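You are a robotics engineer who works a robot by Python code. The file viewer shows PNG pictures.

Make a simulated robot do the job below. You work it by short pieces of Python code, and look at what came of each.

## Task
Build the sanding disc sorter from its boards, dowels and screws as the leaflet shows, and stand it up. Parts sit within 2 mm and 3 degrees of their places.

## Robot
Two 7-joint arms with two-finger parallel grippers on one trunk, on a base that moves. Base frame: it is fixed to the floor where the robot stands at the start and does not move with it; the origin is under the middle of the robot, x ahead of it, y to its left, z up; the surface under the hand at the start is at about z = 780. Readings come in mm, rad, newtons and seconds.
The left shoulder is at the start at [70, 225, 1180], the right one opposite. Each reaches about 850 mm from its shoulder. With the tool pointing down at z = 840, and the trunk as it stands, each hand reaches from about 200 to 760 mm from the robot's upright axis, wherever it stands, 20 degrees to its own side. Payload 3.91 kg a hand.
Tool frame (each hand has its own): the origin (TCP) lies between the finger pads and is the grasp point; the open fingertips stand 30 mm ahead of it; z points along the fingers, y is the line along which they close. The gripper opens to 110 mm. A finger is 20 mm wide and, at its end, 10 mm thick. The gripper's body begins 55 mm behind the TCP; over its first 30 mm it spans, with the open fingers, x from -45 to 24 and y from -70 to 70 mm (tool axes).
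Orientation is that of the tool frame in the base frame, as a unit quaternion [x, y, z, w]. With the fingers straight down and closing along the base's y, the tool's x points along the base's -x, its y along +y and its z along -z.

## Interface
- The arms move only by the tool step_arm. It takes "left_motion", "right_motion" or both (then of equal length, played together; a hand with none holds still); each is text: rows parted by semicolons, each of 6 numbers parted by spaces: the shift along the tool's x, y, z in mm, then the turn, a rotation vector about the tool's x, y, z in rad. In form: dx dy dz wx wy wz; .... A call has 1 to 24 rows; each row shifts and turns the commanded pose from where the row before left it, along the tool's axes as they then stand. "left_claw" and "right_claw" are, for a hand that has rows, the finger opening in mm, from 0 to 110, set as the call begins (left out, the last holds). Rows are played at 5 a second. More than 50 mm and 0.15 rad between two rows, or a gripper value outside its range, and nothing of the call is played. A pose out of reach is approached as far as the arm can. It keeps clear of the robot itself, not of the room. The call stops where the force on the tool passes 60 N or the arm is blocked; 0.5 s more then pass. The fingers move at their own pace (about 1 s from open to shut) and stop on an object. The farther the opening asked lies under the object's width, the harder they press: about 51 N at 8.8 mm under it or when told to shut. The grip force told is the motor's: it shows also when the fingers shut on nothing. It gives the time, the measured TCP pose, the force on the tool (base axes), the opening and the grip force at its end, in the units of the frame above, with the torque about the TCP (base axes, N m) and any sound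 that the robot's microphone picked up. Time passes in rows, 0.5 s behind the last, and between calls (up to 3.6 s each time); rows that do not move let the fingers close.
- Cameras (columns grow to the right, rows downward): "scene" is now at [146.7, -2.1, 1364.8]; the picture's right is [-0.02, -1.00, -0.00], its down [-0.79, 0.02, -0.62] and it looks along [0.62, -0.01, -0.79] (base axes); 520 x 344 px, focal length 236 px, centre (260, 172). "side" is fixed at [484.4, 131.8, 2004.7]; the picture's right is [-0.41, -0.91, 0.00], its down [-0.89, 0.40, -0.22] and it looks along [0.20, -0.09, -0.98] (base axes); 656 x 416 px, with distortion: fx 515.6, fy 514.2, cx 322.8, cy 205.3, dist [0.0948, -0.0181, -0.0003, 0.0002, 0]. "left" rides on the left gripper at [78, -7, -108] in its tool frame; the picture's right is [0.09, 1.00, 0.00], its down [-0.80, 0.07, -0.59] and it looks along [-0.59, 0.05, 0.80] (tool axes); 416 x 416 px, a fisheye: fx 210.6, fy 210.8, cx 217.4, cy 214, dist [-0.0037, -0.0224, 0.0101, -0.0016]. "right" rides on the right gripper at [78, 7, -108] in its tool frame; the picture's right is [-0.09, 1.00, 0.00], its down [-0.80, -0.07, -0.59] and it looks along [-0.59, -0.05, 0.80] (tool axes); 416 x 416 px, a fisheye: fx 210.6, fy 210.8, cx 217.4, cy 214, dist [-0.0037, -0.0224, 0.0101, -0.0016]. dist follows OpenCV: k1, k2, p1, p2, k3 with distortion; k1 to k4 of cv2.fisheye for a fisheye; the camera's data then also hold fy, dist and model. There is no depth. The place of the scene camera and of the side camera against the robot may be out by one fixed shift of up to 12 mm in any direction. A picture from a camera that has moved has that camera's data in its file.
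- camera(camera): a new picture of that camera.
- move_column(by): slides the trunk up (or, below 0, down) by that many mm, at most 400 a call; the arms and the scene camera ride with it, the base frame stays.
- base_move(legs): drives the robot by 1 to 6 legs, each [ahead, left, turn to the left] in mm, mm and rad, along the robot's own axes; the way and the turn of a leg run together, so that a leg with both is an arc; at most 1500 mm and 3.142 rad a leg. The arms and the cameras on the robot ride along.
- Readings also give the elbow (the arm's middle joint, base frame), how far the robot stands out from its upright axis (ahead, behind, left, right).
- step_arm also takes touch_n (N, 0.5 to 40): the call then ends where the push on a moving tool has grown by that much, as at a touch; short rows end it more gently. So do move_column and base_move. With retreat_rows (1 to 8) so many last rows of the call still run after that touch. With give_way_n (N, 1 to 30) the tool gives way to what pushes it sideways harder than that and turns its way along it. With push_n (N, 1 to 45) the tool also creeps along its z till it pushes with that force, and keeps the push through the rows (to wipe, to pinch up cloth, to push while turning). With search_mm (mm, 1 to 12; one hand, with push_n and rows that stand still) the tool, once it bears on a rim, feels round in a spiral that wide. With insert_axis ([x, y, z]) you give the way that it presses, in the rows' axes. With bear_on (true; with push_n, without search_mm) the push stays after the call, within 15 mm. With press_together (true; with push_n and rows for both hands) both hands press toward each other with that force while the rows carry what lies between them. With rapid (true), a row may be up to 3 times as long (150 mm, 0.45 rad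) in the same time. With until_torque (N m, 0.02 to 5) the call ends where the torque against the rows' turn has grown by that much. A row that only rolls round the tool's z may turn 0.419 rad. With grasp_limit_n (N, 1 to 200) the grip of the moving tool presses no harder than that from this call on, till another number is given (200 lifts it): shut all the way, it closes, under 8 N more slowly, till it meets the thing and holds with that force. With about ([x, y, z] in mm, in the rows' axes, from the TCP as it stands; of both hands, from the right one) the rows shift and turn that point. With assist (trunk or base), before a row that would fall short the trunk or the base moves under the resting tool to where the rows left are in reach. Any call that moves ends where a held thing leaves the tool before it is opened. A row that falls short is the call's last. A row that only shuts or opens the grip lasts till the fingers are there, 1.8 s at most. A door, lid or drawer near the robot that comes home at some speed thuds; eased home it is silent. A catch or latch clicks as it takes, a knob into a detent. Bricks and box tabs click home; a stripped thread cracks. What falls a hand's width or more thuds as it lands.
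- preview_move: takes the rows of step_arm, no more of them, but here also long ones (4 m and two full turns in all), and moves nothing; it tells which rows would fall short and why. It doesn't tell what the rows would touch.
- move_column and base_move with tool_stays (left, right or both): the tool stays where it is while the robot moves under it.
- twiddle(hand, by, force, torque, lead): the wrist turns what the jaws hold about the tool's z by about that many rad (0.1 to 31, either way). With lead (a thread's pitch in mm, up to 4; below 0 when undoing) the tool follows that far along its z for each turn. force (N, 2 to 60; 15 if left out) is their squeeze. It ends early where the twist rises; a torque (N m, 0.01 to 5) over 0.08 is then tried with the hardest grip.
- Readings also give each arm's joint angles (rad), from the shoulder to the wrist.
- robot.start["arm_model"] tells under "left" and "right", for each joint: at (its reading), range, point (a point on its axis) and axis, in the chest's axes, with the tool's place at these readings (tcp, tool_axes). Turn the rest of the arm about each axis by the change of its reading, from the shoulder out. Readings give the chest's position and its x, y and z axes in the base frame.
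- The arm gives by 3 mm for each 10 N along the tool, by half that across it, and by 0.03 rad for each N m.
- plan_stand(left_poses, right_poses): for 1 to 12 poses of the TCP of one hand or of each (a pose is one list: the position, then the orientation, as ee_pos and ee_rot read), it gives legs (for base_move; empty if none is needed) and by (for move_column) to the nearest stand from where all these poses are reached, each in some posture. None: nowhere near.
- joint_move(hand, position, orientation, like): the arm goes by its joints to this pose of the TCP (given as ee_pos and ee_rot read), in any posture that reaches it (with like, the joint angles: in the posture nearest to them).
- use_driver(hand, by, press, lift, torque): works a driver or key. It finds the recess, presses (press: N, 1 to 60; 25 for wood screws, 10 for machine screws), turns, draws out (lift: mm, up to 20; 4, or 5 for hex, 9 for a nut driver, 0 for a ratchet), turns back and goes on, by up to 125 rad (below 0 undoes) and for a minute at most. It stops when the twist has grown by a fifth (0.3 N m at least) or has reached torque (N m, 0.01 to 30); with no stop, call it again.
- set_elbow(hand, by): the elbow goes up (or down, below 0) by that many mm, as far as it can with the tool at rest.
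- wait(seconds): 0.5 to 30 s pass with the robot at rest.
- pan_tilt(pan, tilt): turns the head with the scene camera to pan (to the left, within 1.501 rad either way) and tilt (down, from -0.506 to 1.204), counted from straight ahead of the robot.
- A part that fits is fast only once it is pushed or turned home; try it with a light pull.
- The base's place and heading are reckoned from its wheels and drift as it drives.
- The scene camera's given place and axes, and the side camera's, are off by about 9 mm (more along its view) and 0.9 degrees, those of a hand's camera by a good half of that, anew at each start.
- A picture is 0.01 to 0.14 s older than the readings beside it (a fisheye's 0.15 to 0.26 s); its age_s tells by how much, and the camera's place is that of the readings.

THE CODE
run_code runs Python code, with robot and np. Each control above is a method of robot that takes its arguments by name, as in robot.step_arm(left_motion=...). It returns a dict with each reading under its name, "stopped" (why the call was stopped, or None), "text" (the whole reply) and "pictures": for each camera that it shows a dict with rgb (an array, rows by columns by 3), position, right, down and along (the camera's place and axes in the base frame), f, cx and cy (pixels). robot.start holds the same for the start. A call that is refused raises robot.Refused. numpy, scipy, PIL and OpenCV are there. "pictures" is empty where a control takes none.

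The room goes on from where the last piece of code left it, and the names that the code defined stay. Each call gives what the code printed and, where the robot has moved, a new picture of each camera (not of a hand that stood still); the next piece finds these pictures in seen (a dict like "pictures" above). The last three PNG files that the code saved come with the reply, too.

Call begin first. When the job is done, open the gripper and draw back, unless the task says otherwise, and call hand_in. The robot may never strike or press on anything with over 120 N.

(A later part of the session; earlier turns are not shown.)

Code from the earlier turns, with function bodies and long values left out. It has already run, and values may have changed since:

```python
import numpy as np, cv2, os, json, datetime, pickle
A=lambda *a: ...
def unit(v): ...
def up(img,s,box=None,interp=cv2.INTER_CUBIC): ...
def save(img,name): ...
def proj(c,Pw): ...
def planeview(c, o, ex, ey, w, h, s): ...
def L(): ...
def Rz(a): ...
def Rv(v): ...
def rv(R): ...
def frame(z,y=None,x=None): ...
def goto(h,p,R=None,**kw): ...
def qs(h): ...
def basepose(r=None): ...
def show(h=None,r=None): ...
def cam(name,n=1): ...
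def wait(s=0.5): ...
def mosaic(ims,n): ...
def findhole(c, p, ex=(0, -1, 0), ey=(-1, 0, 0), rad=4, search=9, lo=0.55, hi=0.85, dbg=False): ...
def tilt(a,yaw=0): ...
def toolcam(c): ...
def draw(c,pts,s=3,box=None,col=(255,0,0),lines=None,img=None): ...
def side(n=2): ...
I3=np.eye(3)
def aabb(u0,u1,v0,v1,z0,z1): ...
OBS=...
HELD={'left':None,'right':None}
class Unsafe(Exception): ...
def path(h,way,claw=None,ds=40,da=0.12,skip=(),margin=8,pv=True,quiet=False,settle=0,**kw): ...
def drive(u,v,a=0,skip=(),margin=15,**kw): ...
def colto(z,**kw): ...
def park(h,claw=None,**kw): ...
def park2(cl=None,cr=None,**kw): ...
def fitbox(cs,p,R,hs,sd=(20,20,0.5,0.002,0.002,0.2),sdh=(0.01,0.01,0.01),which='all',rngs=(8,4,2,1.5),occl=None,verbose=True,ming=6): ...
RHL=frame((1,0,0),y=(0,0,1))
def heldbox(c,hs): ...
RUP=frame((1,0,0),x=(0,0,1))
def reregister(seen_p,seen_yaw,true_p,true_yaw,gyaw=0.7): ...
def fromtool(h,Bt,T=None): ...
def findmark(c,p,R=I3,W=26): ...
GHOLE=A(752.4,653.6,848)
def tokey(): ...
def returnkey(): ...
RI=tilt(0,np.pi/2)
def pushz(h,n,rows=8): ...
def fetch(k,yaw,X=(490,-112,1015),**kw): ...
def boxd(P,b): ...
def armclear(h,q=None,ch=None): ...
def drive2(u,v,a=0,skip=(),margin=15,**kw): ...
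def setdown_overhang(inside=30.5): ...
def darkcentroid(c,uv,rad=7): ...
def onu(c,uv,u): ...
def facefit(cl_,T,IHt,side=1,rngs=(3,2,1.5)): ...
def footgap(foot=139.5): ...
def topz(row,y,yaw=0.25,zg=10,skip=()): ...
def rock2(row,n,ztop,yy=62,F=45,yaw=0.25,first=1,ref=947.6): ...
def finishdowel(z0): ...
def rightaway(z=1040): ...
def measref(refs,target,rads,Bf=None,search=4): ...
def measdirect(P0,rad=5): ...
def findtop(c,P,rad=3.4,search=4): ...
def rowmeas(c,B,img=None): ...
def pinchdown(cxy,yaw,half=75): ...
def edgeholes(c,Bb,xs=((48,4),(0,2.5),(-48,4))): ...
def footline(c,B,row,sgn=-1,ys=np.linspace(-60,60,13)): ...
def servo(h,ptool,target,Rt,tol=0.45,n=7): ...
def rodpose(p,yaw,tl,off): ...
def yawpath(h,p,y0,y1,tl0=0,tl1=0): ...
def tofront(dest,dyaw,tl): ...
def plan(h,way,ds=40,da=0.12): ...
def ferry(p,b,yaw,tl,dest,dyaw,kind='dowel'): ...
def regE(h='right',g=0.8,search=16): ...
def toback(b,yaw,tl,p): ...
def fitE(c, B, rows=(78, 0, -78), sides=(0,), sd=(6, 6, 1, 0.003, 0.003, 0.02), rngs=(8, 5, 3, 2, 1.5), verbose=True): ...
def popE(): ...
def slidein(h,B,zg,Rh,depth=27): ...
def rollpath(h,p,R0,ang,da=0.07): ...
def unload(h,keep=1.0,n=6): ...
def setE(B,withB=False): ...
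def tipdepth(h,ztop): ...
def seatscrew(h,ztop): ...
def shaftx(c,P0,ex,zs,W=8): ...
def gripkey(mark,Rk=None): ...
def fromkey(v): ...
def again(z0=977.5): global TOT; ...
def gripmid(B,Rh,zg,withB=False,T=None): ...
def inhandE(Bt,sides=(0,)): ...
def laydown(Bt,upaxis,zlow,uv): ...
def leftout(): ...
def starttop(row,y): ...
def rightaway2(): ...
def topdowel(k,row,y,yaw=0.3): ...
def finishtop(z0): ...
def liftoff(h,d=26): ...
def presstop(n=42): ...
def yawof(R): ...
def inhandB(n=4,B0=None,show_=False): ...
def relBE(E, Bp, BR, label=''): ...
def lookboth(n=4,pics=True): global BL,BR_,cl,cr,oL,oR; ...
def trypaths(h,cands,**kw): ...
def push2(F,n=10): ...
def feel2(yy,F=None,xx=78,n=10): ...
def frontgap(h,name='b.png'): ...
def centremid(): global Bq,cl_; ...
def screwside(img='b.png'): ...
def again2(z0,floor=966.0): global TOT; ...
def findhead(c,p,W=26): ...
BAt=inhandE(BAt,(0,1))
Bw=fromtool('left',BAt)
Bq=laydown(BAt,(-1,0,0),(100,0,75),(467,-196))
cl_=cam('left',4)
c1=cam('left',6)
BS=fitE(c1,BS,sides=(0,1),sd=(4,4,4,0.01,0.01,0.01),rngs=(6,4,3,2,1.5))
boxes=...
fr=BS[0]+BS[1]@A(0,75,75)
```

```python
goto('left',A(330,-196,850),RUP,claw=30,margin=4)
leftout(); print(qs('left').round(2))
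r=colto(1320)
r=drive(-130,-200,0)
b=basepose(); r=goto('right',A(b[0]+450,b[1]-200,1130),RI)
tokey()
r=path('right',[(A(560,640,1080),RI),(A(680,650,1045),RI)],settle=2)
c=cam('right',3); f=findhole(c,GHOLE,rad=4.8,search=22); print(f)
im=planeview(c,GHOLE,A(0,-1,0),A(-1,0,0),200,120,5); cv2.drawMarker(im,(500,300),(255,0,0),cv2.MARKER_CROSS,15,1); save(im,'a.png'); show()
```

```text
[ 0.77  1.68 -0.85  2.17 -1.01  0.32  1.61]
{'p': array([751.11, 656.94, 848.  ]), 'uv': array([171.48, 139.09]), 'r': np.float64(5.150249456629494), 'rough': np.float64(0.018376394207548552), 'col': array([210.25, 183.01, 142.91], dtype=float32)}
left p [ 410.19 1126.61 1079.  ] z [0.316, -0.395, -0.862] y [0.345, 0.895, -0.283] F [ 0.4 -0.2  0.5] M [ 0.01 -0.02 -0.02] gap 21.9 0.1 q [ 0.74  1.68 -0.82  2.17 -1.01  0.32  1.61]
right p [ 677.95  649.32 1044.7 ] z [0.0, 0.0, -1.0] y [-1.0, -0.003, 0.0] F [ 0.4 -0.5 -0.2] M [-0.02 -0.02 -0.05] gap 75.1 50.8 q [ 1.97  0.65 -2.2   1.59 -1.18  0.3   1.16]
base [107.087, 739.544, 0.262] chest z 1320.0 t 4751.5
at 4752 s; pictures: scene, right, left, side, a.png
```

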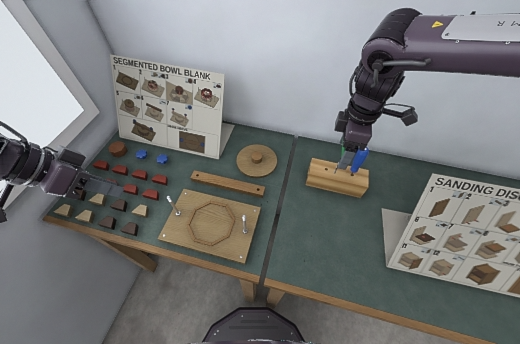

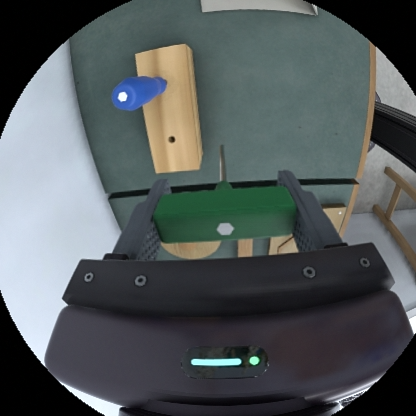

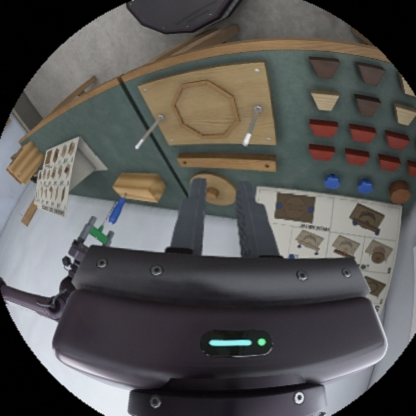

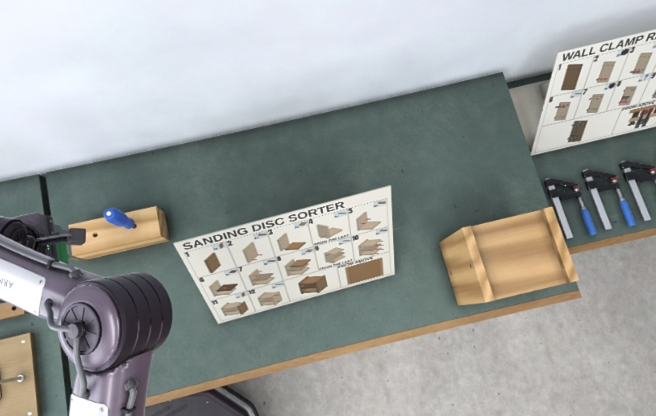

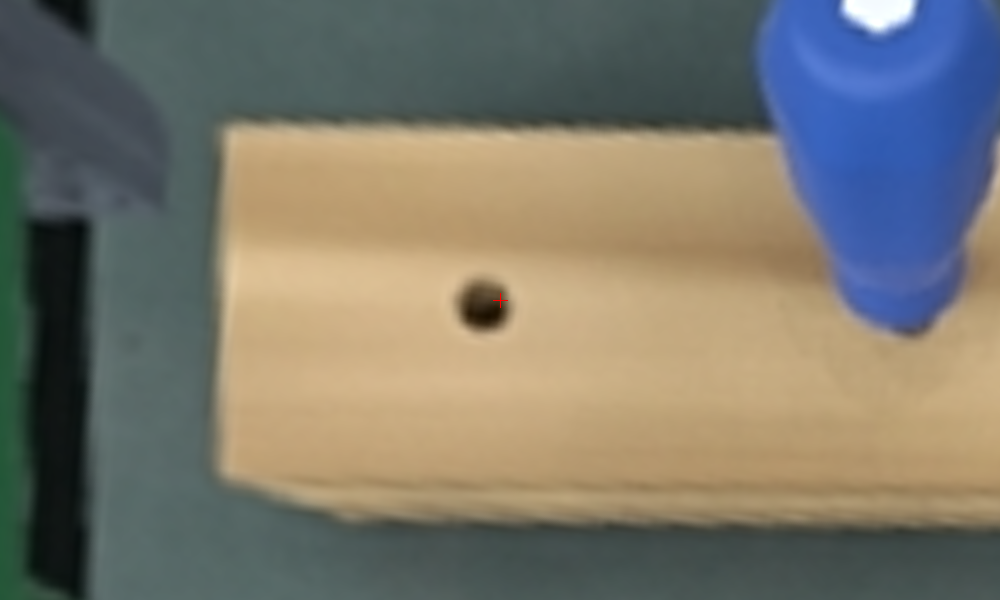

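```python
reregister(f['p'],0,GHOLE,0,0)
returnkey()
c=cam('right',3); print(findmark(c,A(GHOLE[0],GHOLE[1],915.4))); show()
```

```text
frame shift [ 1.29 -3.34  0.  ] 0
centred 2 [  2.06  -0.65 132.15] [0.001, -0.0, -1.0]
   >> the right tool went since the first touch: [0.7, -0.9, 0.0] | stops so far: 2, the hardest at 79 N
right p [753.13 655.73 899.5 ] z [-0.0, 0.013, -1.0] y [-1.0, -0.015, 0.0] F [-0.4  2.6  2.7] M [ 0.25  0.09 -0.03] gap 75.1 50.9 q [ 1.5   0.4  -2.1   0.93 -1.05  0.28  0.86]
tip z 785.3478350400578
(array([749.57, 660.87, 915.4 ]), np.float32(7.4858932))
left p [ 412.3  1124.02 1078.4 ] z [0.317, -0.395, -0.863] y [0.343, 0.895, -0.284] F [-0.4  0.1  0.3] M [ 0.01 -0.02  0.02] gap 21.9 0.1 q [ 0.74  1.69 -0.83  2.17 -1.    0.32  1.61]
right p [752.75 654.89 967.8 ] z [-0.005, -0.006, -1.0] y [-1.0, 0.0, 0.005] F [-0.9  0.9  0.7] M [ 0.02 -0.02  0.01] gap 100.2 0.1 q [ 1.63  0.47 -2.05  1.06 -1.19  0.26  0.89]
base [108.376, 736.2, 0.262] chest z 1322.6 t 4783.5
at 4784 s; pictures: scene, right, side
```

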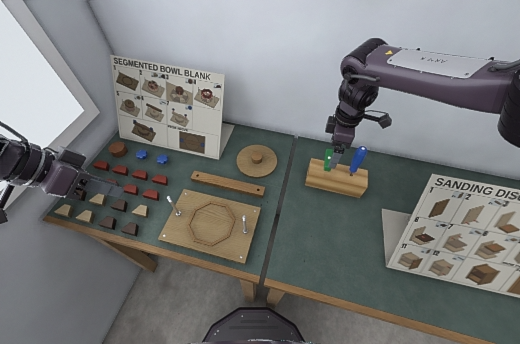

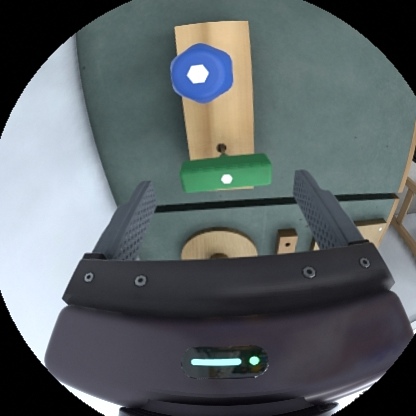

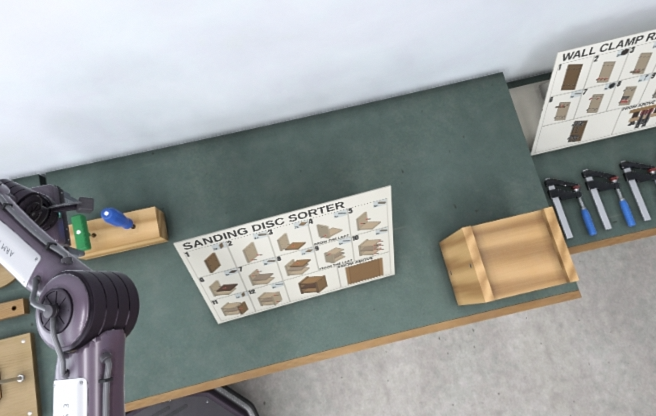

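```python
r=path('right',[(A(752,656,1035),RI),(A(600,640,1090),RI)])
drive(-130,740,0.25); drive(-130,740,0)
park2(80,80)
drive(-200,150,0)
wait(3)
s=side(5); save(up(s['rgb'],2),'side.png')
sc_=cam('scene',5); save(up(sc_['rgb'],3,(60,40,480,260)),'scene.png'); show(); print(L()['text'][-120:] if 'text' in L() else '')
```

```text
left p [ 193.84  446.75 1081.6 ] z [0.205, -0.461, -0.864] y [0.568, 0.775, -0.279] F [ 0.7 -0.6  0.2] M [-0.03  0.01 -0.05] gap 80.2 0.1 q [ 0.74  1.69 -0.82  2.18 -1.01  0.33  1.61]
right p [ 189.39 -152.67 1080.1 ] z [0.209, 0.462, -0.862] y [-0.557, 0.781, 0.283] F [-0.4  0.2  0.3] M [0.04 0.04 0.03] gap 79.7 0.1 q [ 2.07  1.67 -2.07  2.15 -1.16  0.28  1.56]
base [-199.12, 151.477, -0.009] chest z 1321.7 t 4799.4
024], [0.2834, 0.959, 0.0], [0.0023, -0.0007, 1.0]]
head pan, tilt: [-0.002, 0.949]
stops so far: 2, the hardest at 79 N
at 4799 s; pictures: scene, right, left, side, side.png, scene.png
```

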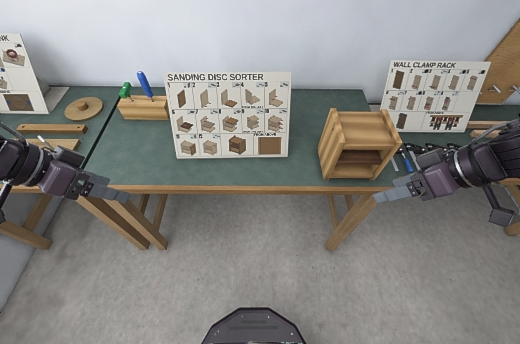

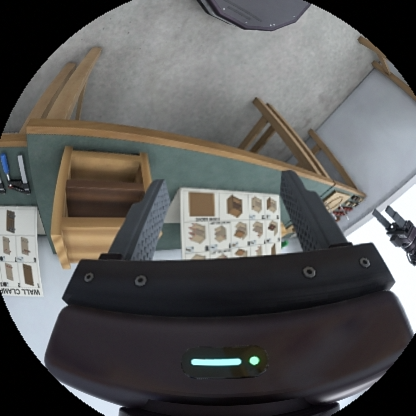

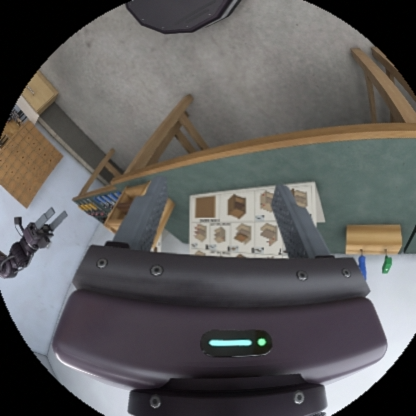

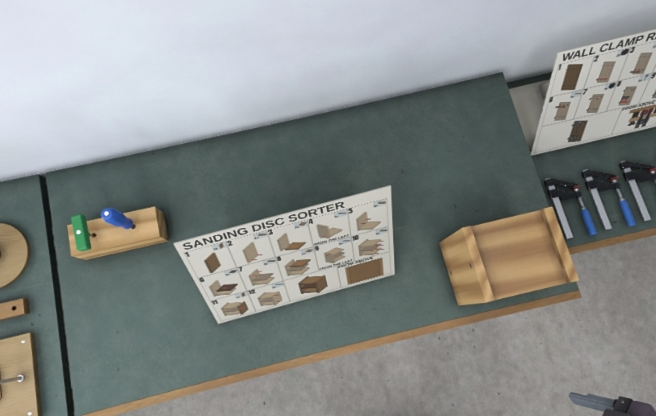

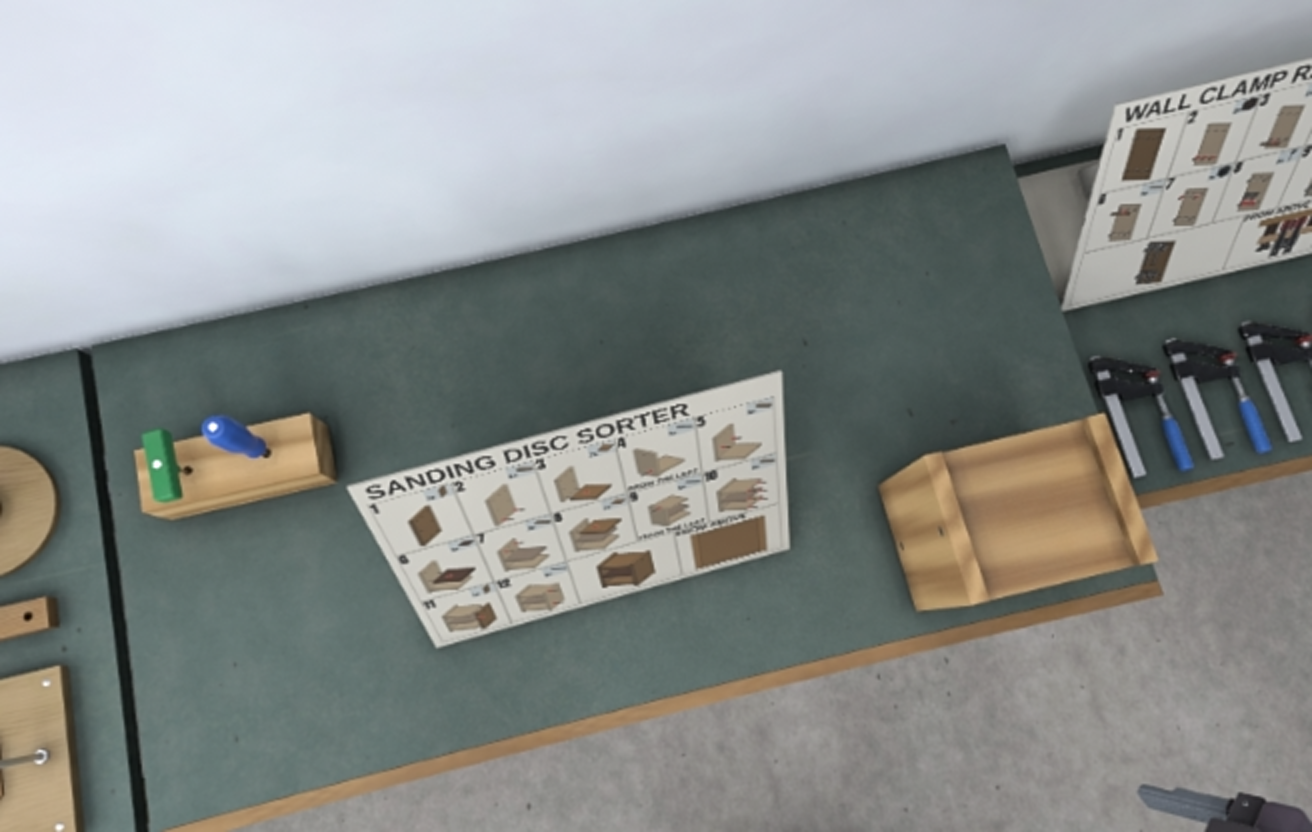

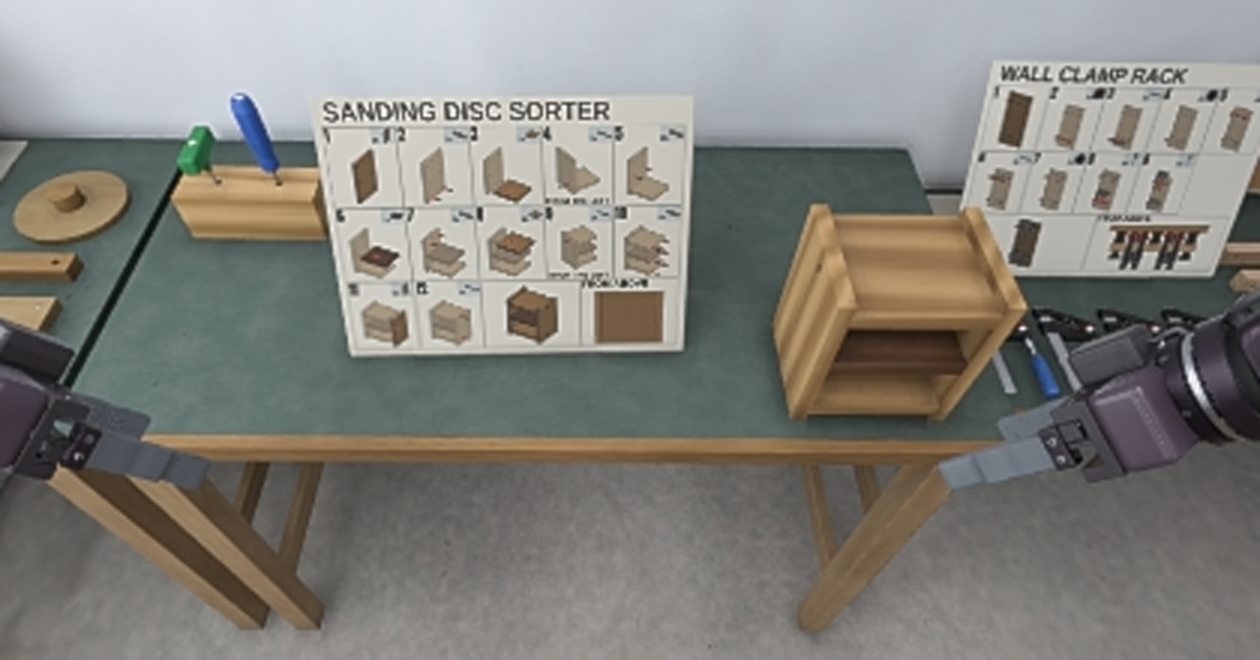

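```python
drive(-190,-110,0)
views=[]
def aim(cpos,target,xdir):
    # tool pose whose z runs from near cpos toward target
    z=unit(A(target)-A(cpos)); return frame(z,x=xdir)
for P,R_ in ((A(330,-195,1000),tilt(0.8,0.2)),(A(335,-290,960),Rz(0.45)@tilt(0.95,0.0)),(A(335,-100,960),Rz(-0.35)@tilt(0.95,0.0)),(A(335,-195,930),tilt(1.0,0.1))):
    try:
        if not views: path('right',[(A(270,-330,1050),tilt(0.5,0.6))],claw=110)
        goto('right',P,R_,claw=110,settle=2)
    except Unsafe as e: print('skip',str(e)[:120]); continue
    c=cam('right',5); E_=fitE(c,BS,sides=(0,1),sd=(15,15,3,0.02,0.02,0.02),rngs=(16,12,8,5,3,2,1.5))
    views.append((c,E_,draw(c,None,2,(0,0,416,270),lines=fitE.lines)))
save(mosaic([v[2] for v in views],2),'a.png')
```

```text
E [ 476.36 -275.36  880.79] turn [0.0136, 0.0033, 0.0014] n 373 med 0.18 inl 0.91
E [ 476.37 -271.94  879.09] turn [0.0141, 0.0062, 0.0031] n 315 med 0.18 inl 0.9
E [ 476.61 -273.8   878.89] turn [0.0125, 0.0041, -0.0003] n 318 med 0.2 inl 0.89
E [ 476.32 -274.58  879.08] turn [0.0168, 0.0068, -0.0003] n 355 med 0.18 inl 0.9
at 4811 s; pictures: scene, right, left, side, a.png
```

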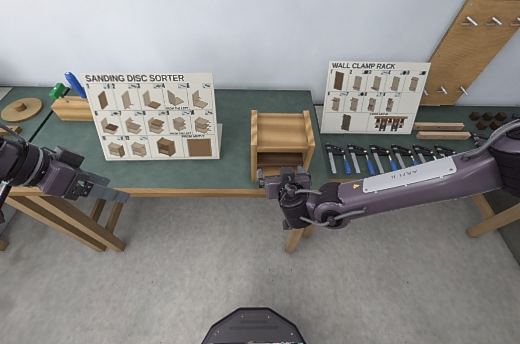

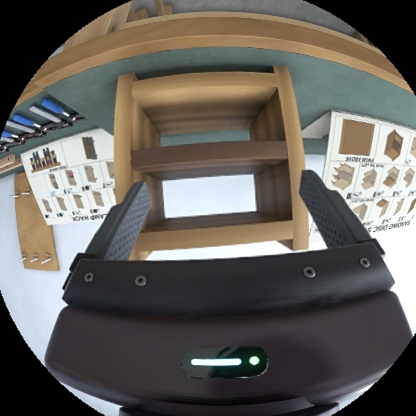

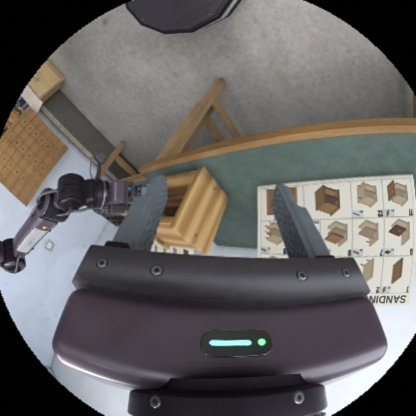

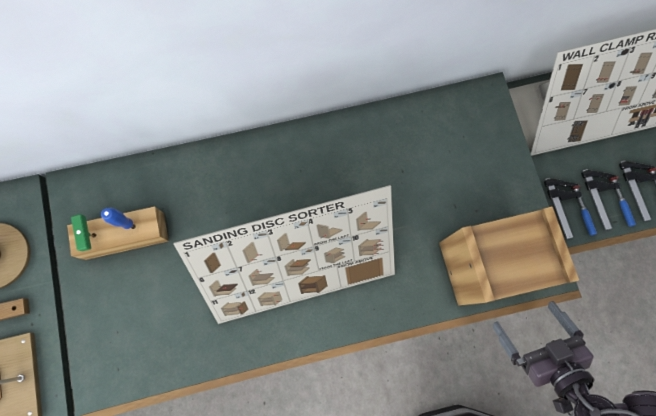

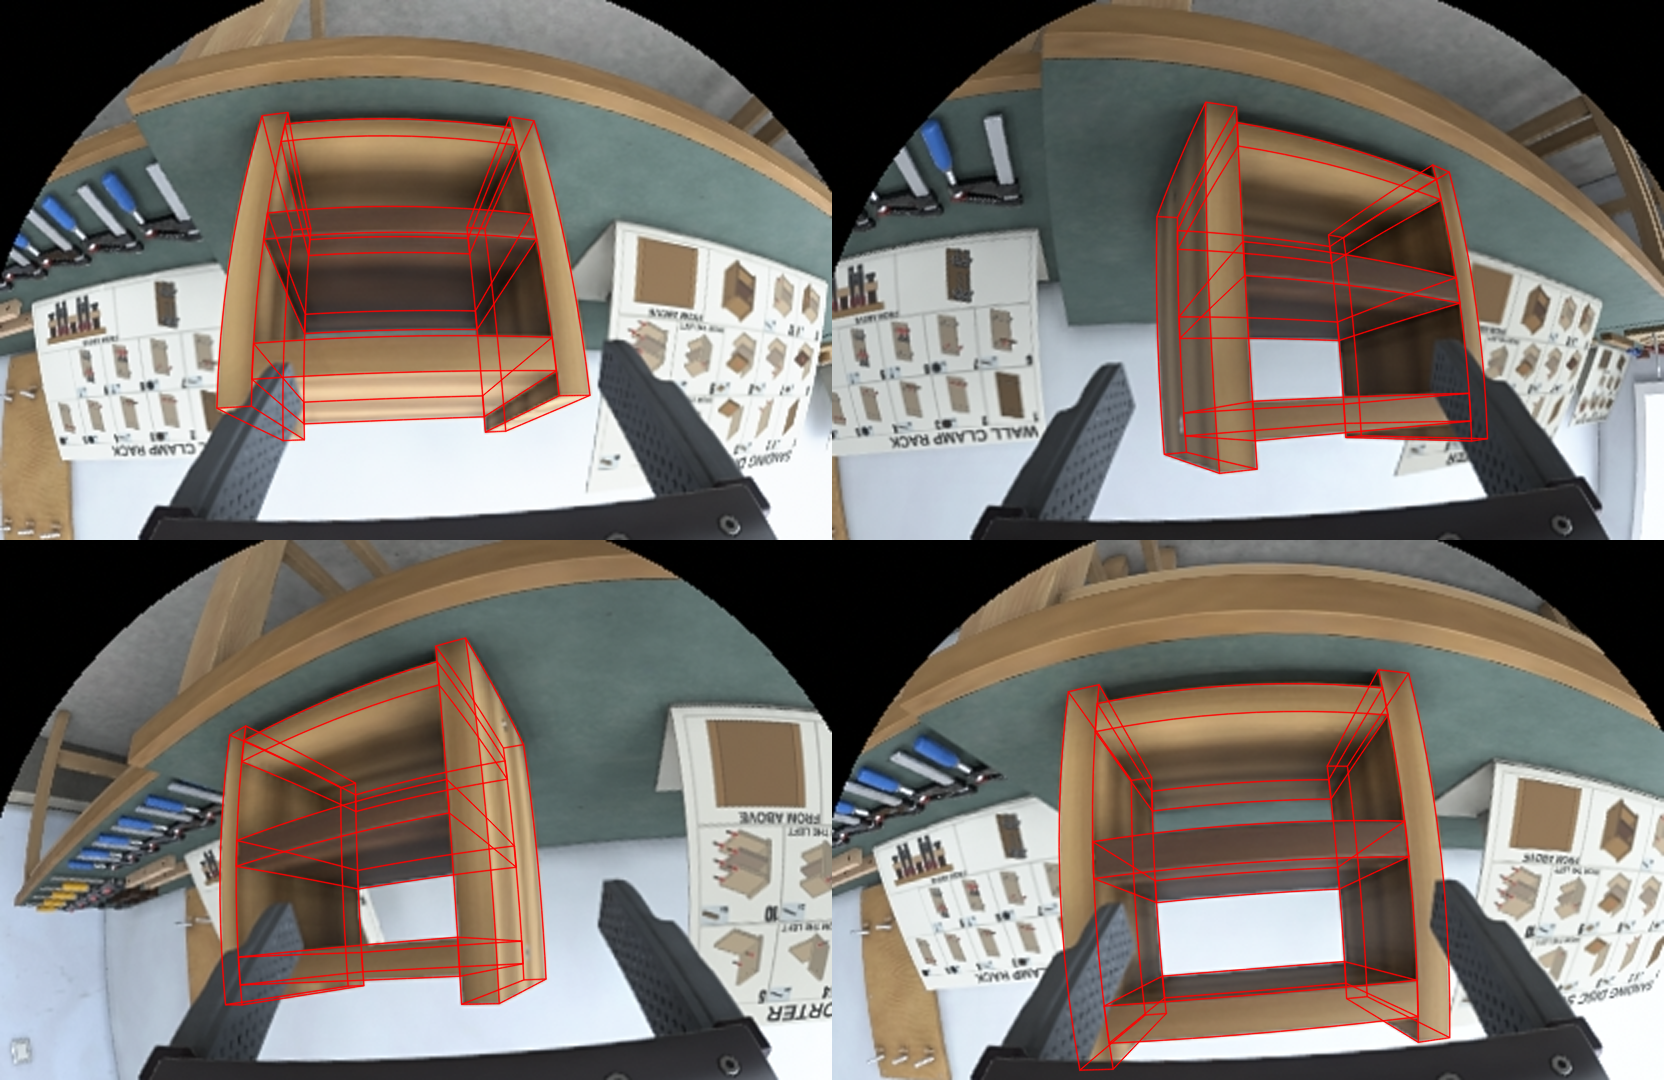

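```python
cs=[]
for c,E_,_ in views+[(c1,BS,None)]:
    c2=dict(c); c2['T']=E_; cs.append(toolcam(c2))
for k,(c0,hs) in boxes.items():
    oc=[(b0,I3,h0-0.3) for j,(b0,h0) in boxes.items() if j!=k]
    p_,R_,_=fitbox(cs,c0,I3,hs,sd=(2,2,2,0.02,0.02,0.02),rngs=(3,2,1.5),occl=oc,verbose=False)
    print(k,(p_-c0).round(2),np.degrees(rv(R_)).round(2))
path('right',[(A(280,-260,1000),tilt(0.7,0.4))],claw=80)
park('right',80)
drive(-230,-110,0)
wait(2); show()
```

```text
sh1 [0. 0. 0.] [0. 0. 0.]
sh2 [0. 0. 0.] [0. 0. 0.]
sh3 [0. 0. 0.] [0. 0. 0.]
sideA [-0.6   4.86 -1.05] [ 5.18 -0.39  0.3 ]
sideB [0. 0. 0.] [0. 0. 0.]
left p [ 164.15  186.32 1082.8 ] z [0.206, -0.462, -0.862] y [0.568, 0.774, -0.279] F [-0.1 -0.3  0.5] M [ 0.03 -0.05  0.02] gap 80.2 0.1 q [ 0.77  1.69 -0.85  2.18 -1.01  0.33  1.61]
right p [ 163.69 -409.97 1083.4 ] z [0.213, 0.466, -0.859] y [-0.558, 0.78, 0.284] F [ 0.5  0.  -1. ] M [-0.02 -0.01  0.05] gap 79.8 0.1 q [ 1.91  1.66 -1.91  2.16 -1.14  0.29  1.58]
base [-230.556, -107.582, -0.008] chest z 1320.9 t 4817.1
at 4817 s; pictures: scene, right, left, side
```

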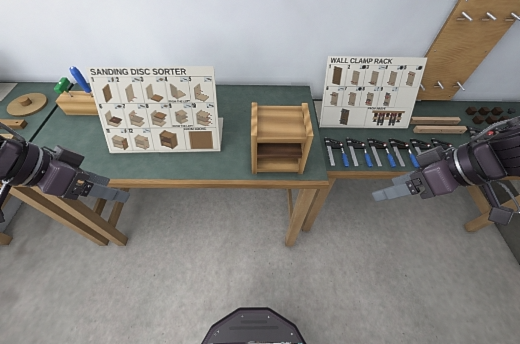

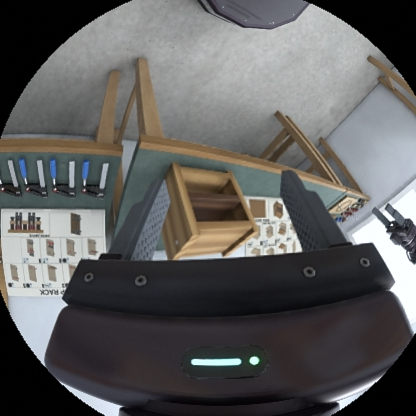

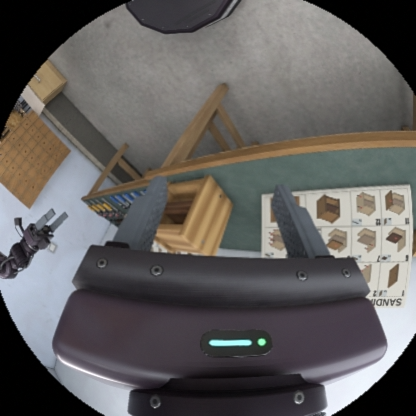

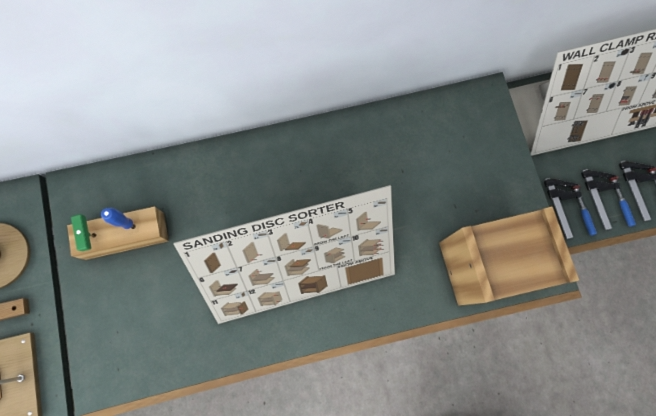

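```python
def inframe(c,E_):
    c2=dict(c); c2['position']=E_[1].T@(A(c['position'])-E_[0])
    for k in ('right','down','along'): c2[k]=E_[1].T@A(c[k])
    return c2
cs=[inframe(c,E_) for c,E_,_ in views]
print(proj(cs[0],A(0,75,75)),proj(views[0][0],views[0][1][0]+views[0][1][1]@A(0,75,75)))
for k,(c0,hs) in boxes.items():
    oc=[(b0,I3,h0-0.3) for j,(b0,h0) in boxes.items() if j!=k]
    print(k,end=' ')
    p_,R_,_=fitbox(cs,c0,I3,hs,sd=(2,2,2,0.02,0.02,0.02),rngs=(3,2,1.5),occl=oc,verbose=True)
    print('    off mm',(p_-c0).round(2),'deg',np.degrees(rv(R_)).round(2))
```

```text
[200.81 109.04] [200.81 109.04]
sh1 box [78.05 -0.29 74.92] turn [-0.0016, -0.0014, -0.0054] size [ 18. 150. 150.] n 249 med px 0.12 inl 0.92
    off mm [ 0.05 -0.29 -0.08] deg [-0.09 -0.08 -0.31]
sh2 box [ 0.36 -0.89 74.9 ] turn [0.0043, 0.0003, 0.0025] size [ 18. 150. 150.] n 307 med px 0.2 inl 0.8
    off mm [ 0.36 -0.89 -0.1 ] deg [0.25 0.02 0.15]
sh3 box [-78.07   0.44  75.18] turn [-0.0001, -0.0012, -0.0003] size [ 18. 150. 150.] n 210 med px 0.13 inl 0.98
    off mm [-0.07  0.44  0.18] deg [-0.01 -0.07 -0.02]
sideA box [-0.12 -0.09 -8.87] turn [-0.0015, -0.0015, -0.0035] size [200. 150.  18.] n 261 med px 0.15 inl 0.92
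    off mm [-0.12 -0.09  0.13] deg [-0.08 -0.08 -0.2 ]
sideB box [ -0.15  -0.06 158.87] turn [0.0012, 0.0023, -0.0013] size [200.   150.    18.01] n 338 med px 0.13 inl 0.98
    off mm [-0.15 -0.06 -0.13] deg [ 0.07  0.13 -0.07]
at 4817 s; pictures: none, as the robot has not moved
```

Request:
hand_in()

```text
Handed in.
```

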